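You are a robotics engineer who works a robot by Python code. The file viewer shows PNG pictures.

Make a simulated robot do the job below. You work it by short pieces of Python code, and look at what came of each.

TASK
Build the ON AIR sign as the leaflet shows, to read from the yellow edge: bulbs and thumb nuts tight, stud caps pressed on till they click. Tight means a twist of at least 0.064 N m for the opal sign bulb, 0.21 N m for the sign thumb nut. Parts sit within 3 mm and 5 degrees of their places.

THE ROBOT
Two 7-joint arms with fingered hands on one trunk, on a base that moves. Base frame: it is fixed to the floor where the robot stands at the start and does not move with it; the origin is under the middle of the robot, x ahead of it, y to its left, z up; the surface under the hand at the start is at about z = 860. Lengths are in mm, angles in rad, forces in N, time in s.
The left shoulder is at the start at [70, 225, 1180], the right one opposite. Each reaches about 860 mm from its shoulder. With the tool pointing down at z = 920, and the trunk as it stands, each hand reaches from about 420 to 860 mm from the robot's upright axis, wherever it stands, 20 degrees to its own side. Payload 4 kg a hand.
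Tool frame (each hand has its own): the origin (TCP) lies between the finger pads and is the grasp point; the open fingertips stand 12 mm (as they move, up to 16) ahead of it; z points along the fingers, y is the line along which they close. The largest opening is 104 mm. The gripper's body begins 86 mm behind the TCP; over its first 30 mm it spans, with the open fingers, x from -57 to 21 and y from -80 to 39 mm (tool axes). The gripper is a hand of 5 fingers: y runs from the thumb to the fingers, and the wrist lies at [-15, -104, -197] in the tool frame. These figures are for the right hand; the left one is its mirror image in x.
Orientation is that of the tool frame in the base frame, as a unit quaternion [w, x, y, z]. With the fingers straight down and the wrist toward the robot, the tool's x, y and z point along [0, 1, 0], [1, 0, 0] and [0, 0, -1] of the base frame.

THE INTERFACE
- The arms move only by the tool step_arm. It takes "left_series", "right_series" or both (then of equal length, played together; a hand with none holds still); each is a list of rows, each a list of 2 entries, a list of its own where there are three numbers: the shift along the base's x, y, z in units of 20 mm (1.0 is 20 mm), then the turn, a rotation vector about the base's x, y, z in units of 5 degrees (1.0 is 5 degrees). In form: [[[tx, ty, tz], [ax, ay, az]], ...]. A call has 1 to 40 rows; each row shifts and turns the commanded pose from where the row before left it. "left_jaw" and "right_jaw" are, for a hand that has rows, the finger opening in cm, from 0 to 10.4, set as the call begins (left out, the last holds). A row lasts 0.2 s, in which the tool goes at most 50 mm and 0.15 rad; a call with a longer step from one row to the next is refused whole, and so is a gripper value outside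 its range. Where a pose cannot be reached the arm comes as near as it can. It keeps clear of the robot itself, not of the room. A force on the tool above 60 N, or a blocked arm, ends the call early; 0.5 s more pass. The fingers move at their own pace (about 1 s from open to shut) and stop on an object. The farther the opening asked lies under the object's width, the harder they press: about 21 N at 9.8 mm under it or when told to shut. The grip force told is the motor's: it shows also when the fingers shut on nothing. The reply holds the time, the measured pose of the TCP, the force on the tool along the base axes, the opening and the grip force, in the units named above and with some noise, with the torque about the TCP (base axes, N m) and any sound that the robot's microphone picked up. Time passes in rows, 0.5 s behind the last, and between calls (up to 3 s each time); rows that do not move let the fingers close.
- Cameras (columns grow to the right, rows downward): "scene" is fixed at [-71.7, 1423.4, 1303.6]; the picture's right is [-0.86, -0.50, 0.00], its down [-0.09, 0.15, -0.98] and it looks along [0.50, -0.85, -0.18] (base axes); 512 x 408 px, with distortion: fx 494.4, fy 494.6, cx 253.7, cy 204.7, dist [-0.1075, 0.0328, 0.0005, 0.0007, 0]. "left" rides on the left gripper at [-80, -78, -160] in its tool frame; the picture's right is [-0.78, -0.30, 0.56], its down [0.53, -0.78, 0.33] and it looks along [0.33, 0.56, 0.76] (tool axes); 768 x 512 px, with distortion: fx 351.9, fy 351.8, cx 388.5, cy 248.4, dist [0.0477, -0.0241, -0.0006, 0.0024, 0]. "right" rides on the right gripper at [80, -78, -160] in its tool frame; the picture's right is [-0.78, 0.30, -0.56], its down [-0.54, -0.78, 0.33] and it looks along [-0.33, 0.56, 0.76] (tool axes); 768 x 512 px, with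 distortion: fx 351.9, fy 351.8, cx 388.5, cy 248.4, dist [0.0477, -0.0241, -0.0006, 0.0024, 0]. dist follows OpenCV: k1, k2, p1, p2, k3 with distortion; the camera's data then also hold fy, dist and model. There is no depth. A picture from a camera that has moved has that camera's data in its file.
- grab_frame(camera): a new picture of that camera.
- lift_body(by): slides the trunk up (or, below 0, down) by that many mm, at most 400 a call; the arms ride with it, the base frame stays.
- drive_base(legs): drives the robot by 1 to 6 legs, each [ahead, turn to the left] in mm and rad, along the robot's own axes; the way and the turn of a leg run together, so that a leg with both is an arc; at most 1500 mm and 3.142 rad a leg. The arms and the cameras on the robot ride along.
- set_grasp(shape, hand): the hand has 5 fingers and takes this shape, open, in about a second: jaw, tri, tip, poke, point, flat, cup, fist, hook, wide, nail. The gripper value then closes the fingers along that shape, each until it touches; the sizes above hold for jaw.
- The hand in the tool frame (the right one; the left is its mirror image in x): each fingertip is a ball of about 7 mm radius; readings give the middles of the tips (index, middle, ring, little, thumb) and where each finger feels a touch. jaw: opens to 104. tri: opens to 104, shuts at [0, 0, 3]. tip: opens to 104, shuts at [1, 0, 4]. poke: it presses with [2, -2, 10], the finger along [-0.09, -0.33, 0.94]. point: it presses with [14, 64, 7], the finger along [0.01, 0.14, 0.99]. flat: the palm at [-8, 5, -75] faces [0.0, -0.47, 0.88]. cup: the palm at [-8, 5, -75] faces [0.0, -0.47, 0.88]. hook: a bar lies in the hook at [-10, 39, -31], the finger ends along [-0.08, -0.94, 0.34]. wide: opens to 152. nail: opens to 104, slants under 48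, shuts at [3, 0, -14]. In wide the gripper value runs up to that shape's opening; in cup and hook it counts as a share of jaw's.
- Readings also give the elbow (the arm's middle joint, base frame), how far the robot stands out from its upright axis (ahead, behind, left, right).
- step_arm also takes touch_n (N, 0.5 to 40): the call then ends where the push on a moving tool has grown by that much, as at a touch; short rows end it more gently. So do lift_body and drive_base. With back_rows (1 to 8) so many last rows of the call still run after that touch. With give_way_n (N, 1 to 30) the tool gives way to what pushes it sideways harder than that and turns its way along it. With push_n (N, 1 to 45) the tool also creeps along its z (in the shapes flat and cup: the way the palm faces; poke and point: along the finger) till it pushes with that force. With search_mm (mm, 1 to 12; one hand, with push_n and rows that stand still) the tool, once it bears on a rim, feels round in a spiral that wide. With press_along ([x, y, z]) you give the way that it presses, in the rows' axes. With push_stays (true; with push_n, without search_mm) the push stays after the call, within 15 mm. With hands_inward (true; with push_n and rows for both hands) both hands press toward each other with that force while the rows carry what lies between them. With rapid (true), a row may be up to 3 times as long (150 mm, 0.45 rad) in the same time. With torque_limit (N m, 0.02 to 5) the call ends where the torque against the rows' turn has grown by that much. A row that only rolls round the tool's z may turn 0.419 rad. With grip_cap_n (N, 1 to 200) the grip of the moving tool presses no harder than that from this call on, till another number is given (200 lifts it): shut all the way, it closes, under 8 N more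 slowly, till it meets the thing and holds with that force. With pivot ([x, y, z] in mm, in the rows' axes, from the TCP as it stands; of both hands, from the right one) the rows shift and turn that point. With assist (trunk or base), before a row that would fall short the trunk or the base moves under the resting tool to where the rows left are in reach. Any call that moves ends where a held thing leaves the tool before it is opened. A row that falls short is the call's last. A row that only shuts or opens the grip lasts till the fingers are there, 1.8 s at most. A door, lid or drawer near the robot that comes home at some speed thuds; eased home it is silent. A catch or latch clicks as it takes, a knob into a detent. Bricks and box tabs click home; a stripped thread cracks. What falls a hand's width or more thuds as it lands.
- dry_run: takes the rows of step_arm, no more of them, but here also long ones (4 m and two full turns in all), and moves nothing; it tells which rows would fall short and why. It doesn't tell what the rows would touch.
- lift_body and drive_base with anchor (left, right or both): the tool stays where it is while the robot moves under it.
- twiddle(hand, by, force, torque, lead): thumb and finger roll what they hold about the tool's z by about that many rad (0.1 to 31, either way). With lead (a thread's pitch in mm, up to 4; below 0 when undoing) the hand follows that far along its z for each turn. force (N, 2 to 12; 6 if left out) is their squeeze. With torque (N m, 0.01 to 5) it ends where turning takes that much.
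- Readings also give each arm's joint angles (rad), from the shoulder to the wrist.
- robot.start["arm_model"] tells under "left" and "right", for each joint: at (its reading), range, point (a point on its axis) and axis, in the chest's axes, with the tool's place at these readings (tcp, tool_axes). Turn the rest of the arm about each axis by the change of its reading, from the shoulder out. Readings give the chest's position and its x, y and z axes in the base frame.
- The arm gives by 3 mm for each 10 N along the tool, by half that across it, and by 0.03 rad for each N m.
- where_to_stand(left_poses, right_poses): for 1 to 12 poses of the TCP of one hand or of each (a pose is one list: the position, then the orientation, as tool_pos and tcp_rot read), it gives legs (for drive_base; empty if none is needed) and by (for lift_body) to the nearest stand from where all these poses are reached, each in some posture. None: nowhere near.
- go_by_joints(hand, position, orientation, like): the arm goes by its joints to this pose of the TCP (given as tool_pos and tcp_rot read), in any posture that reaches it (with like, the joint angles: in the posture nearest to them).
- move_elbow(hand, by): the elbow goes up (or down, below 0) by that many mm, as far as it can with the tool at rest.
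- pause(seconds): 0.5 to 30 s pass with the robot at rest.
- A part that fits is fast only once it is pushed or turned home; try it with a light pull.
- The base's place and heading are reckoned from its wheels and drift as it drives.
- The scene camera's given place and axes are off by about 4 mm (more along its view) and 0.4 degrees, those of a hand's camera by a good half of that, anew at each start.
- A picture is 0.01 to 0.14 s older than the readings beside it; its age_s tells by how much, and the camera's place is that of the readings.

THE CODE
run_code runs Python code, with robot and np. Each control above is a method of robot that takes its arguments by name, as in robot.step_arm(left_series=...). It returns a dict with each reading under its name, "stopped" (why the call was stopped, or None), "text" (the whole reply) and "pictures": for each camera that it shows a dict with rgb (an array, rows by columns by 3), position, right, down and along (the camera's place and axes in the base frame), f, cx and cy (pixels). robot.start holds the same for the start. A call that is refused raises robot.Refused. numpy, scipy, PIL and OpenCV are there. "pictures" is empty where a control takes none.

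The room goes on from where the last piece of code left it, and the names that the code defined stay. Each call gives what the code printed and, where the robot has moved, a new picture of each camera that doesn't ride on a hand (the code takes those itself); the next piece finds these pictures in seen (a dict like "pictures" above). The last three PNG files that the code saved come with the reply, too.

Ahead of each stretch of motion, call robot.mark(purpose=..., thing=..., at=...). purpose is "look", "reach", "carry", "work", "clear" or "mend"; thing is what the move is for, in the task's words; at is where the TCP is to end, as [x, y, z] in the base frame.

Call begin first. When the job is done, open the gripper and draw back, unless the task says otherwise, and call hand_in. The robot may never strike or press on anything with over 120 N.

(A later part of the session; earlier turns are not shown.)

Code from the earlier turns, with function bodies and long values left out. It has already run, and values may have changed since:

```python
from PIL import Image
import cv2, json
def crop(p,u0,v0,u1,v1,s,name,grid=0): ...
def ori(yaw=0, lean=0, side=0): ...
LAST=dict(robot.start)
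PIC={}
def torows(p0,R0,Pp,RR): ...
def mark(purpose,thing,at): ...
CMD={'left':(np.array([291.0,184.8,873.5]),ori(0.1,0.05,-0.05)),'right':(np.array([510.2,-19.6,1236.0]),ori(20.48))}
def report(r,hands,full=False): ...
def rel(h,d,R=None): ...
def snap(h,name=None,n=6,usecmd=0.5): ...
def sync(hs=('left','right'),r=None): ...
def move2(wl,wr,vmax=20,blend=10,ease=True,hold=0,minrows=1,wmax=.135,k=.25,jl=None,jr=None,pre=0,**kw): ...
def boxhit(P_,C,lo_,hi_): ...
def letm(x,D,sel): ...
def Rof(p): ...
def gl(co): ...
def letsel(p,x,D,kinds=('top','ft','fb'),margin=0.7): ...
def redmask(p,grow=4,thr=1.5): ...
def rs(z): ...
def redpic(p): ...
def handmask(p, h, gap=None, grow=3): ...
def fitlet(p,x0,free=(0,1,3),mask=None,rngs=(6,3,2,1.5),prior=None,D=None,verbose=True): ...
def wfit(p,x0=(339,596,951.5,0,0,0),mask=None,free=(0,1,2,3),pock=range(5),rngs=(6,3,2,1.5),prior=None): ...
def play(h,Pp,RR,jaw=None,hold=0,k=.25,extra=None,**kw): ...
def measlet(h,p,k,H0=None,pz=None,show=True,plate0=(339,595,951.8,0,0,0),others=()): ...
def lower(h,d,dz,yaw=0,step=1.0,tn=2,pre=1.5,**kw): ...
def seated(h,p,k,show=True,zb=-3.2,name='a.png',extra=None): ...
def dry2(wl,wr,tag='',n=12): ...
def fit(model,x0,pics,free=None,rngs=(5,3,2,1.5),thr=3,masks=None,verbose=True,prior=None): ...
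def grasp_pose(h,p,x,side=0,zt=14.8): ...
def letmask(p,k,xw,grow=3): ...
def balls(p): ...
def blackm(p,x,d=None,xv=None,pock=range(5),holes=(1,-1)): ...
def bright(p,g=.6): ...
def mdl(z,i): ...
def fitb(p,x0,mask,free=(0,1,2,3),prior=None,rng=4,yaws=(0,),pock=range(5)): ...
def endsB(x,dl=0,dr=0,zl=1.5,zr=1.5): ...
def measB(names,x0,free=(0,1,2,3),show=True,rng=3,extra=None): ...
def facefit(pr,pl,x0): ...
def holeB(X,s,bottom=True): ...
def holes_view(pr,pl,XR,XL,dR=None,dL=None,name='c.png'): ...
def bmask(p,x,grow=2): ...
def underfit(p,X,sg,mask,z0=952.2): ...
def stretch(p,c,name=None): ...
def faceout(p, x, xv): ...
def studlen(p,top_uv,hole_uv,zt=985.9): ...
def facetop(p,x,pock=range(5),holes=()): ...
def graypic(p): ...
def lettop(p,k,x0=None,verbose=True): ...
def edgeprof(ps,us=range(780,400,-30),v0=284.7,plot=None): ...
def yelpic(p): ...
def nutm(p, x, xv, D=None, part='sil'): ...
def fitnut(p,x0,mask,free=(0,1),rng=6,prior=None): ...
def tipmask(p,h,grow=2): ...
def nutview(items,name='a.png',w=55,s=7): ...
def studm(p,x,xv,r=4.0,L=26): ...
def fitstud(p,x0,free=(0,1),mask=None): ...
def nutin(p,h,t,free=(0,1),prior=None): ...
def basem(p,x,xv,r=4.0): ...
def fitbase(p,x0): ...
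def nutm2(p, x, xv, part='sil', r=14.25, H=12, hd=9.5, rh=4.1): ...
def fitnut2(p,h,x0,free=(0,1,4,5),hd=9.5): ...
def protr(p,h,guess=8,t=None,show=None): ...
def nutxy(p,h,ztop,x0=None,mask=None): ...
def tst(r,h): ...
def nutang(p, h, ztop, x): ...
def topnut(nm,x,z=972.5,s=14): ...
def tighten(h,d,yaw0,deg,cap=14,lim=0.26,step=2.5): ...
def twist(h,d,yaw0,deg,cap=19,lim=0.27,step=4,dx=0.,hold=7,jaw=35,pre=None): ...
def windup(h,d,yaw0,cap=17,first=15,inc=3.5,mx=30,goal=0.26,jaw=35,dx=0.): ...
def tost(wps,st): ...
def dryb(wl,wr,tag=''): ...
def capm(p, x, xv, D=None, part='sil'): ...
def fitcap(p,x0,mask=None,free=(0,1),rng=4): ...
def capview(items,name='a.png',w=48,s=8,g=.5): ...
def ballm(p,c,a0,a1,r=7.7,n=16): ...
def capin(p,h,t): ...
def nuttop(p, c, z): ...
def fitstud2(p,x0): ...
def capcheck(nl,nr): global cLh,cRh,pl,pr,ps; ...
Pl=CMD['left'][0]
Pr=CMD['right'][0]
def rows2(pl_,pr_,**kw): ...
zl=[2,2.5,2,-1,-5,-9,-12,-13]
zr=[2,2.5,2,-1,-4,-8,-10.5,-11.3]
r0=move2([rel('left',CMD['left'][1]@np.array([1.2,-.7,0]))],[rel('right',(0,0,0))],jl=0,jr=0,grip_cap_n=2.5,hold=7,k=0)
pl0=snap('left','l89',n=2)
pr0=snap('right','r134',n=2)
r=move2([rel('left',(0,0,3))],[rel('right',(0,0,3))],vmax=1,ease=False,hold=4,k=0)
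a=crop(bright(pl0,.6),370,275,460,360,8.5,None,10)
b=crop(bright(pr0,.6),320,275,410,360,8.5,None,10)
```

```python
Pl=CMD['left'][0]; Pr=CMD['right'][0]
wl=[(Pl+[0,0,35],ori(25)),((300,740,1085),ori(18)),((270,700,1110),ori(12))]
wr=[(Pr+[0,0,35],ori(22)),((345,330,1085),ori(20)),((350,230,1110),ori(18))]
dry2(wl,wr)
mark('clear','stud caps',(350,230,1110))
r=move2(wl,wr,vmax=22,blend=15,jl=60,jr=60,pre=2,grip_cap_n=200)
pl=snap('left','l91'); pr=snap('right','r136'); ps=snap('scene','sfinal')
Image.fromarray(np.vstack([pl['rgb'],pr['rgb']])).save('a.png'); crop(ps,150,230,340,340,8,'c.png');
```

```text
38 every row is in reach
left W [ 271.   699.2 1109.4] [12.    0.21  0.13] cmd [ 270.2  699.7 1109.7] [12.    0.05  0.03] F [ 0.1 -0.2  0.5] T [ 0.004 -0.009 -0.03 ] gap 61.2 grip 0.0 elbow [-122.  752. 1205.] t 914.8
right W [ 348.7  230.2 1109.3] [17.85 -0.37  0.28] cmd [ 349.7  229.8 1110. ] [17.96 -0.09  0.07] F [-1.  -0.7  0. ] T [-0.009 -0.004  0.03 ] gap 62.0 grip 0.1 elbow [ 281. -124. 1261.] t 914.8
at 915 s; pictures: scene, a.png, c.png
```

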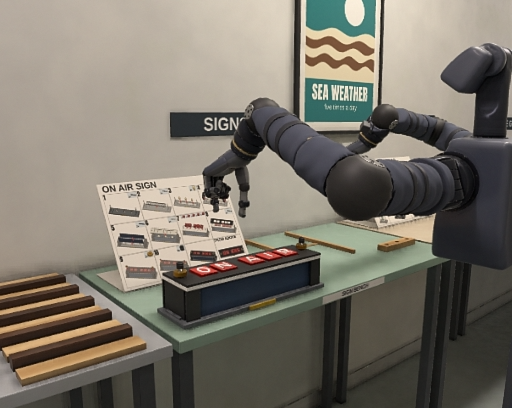

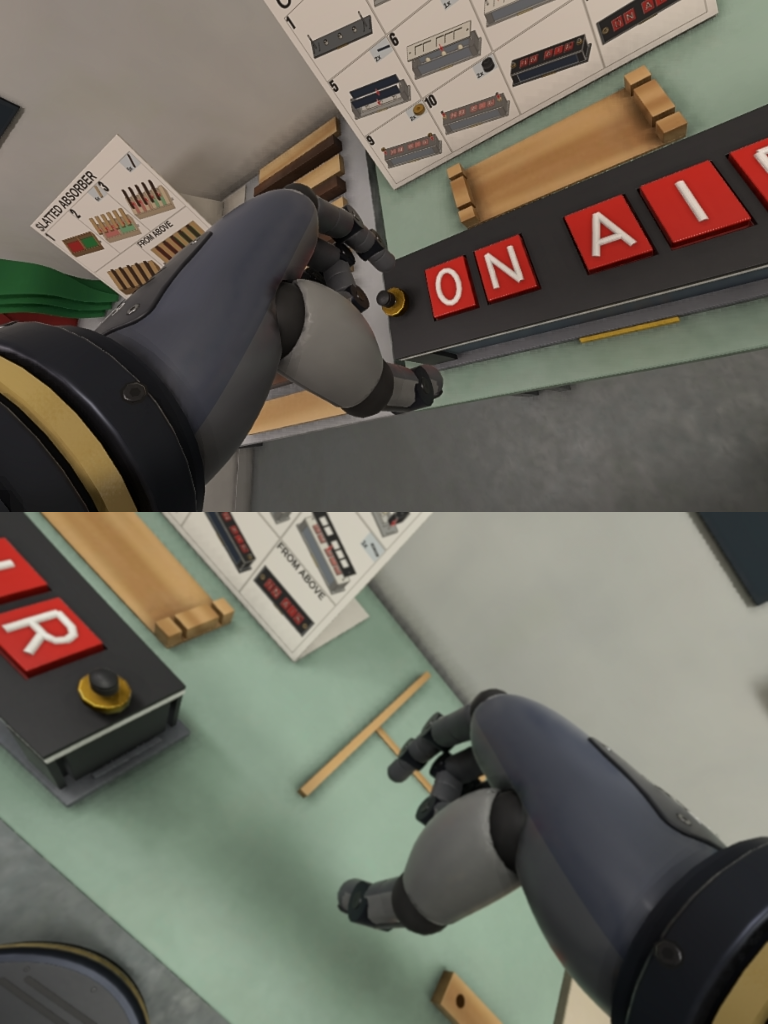

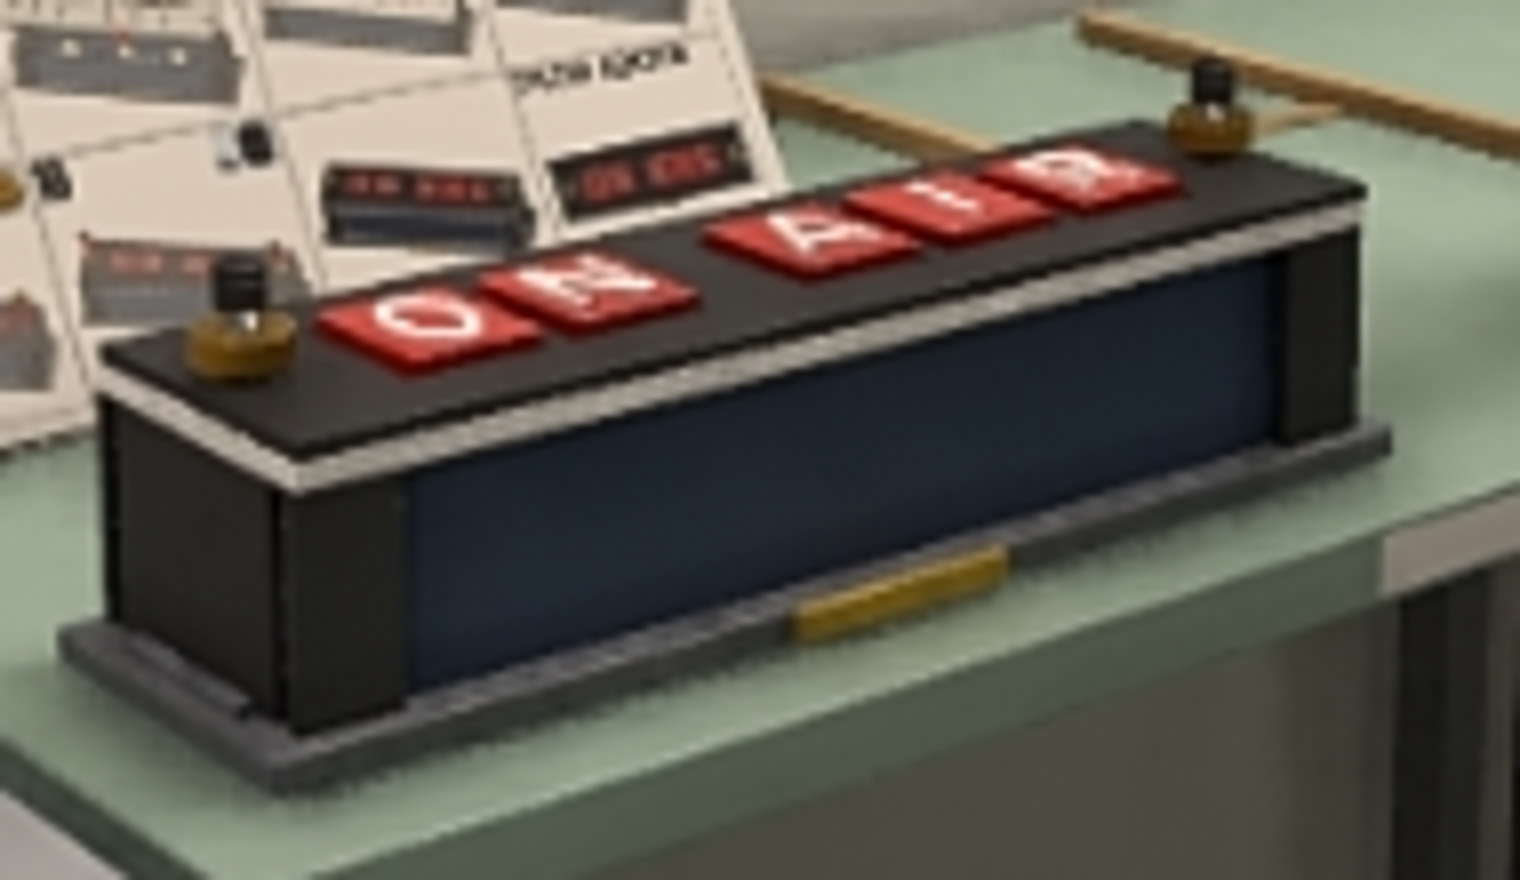

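```python
s0p=robot.start['pictures']['scene']['rgb']
a=cv2.resize(s0p[150:400,0:460],None,fx=3,fy=3,interpolation=cv2.INTER_CUBIC); b=cv2.resize(ps['rgb'][150:400,0:460].astype(np.uint8),None,fx=3,fy=3,interpolation=cv2.INTER_CUBIC)
Image.fromarray(np.vstack([a,b])).save('a.png')
crop(bright(PIC['l77'],.8),480,0,680,100,7,'b.png');
```

```text
at 915 s; pictures: a.png, b.png
```

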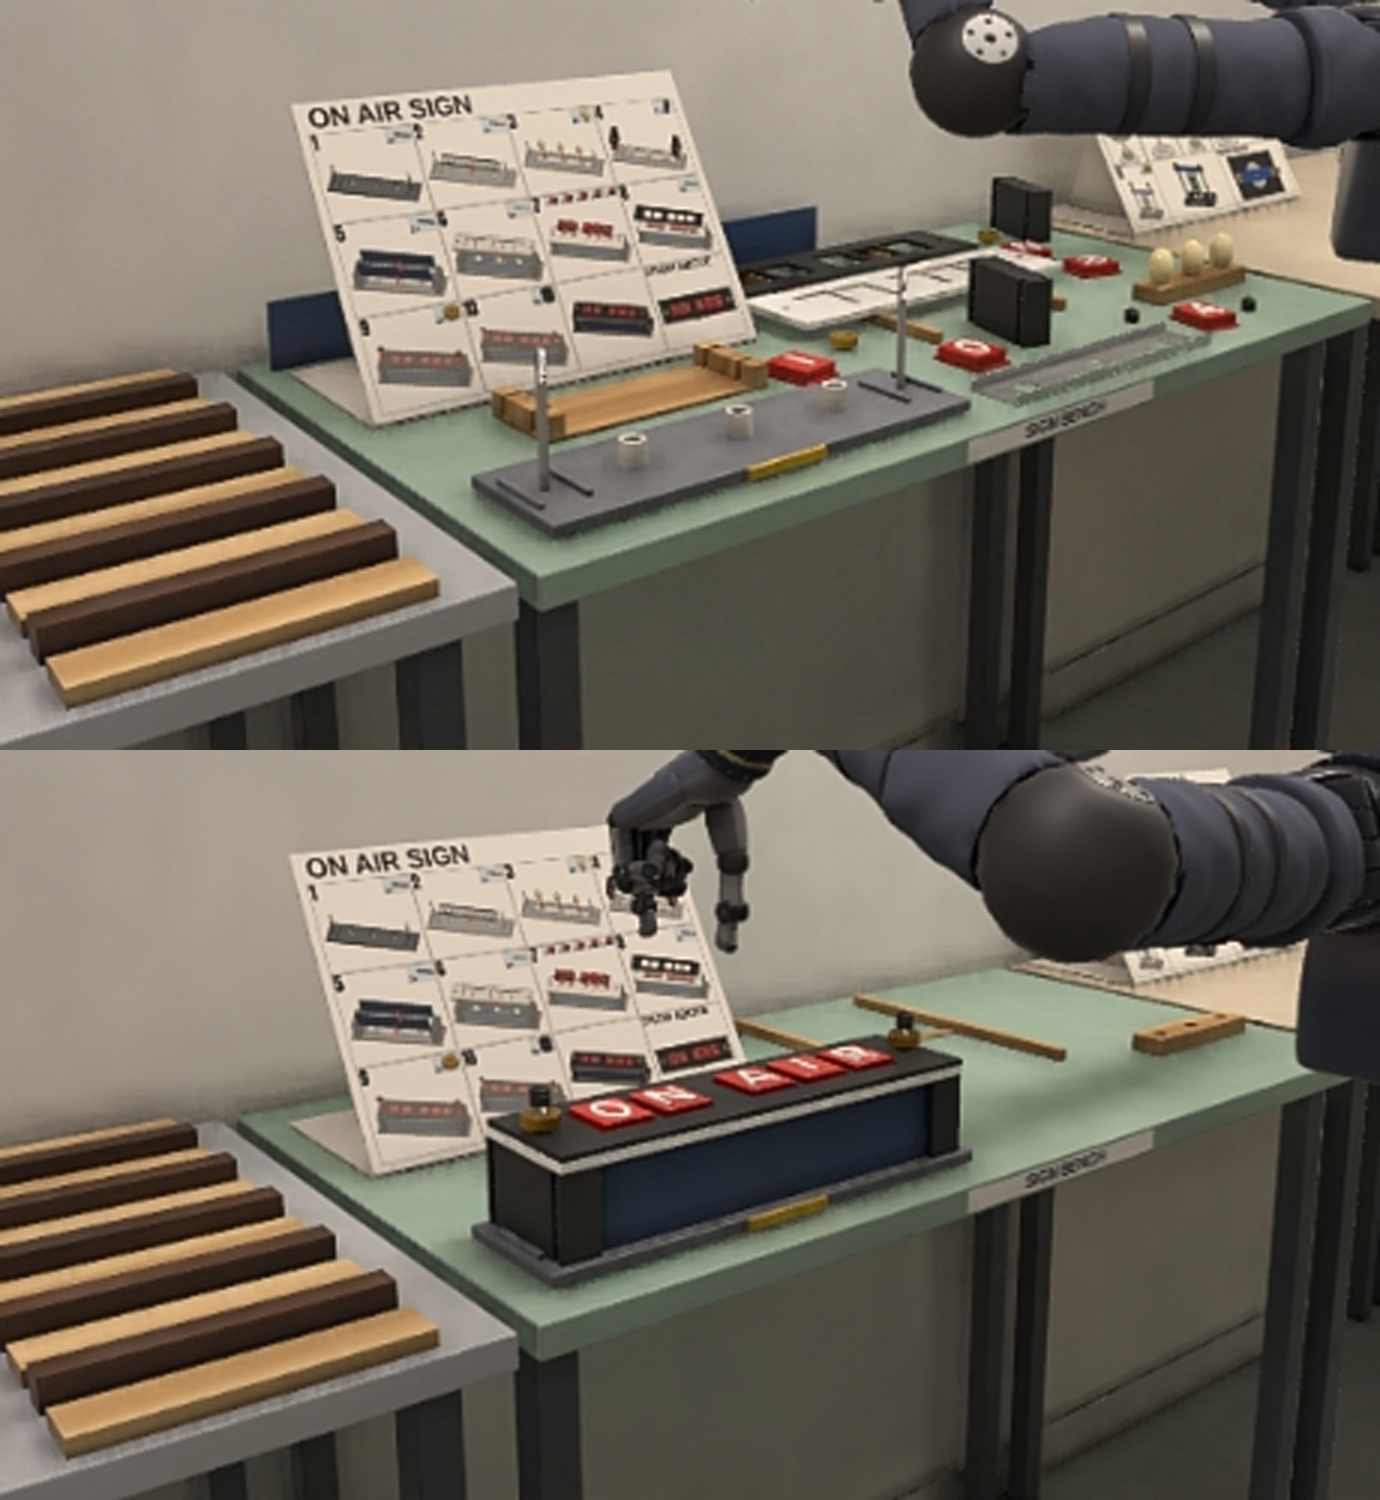

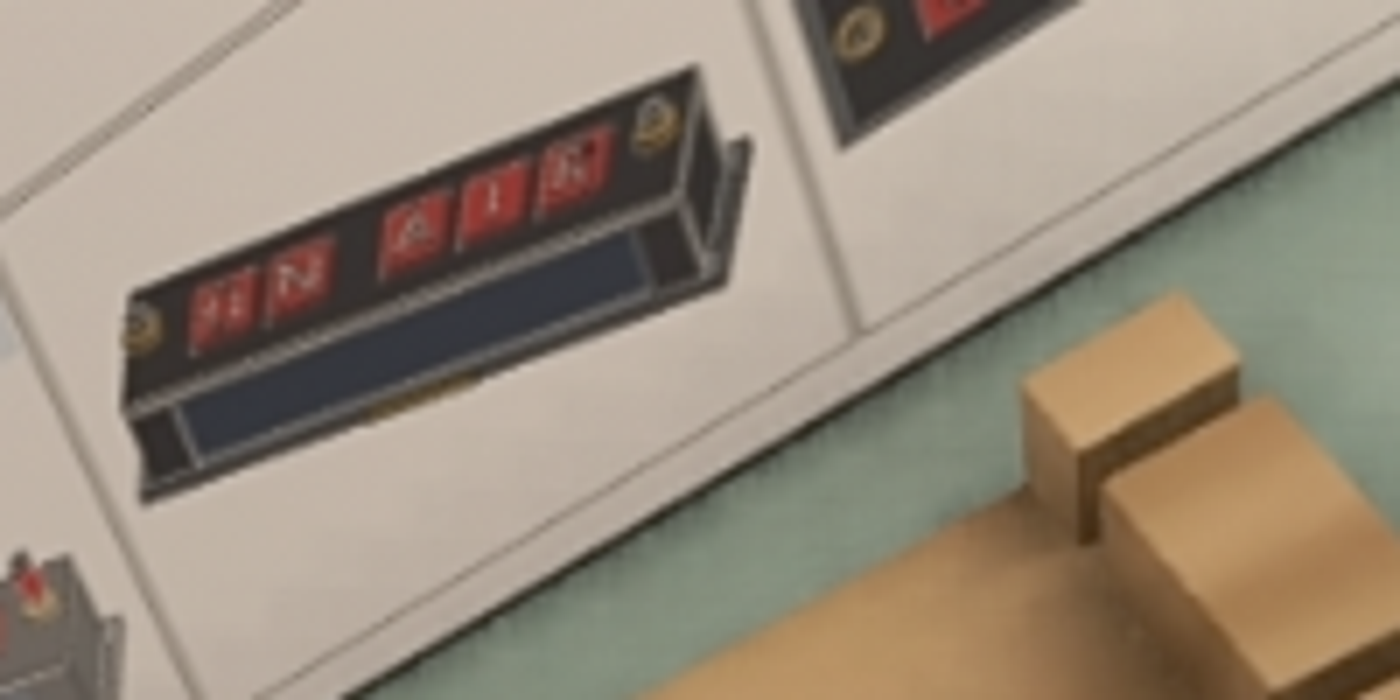

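Request:
hand_in()

```text
Handed in.
```

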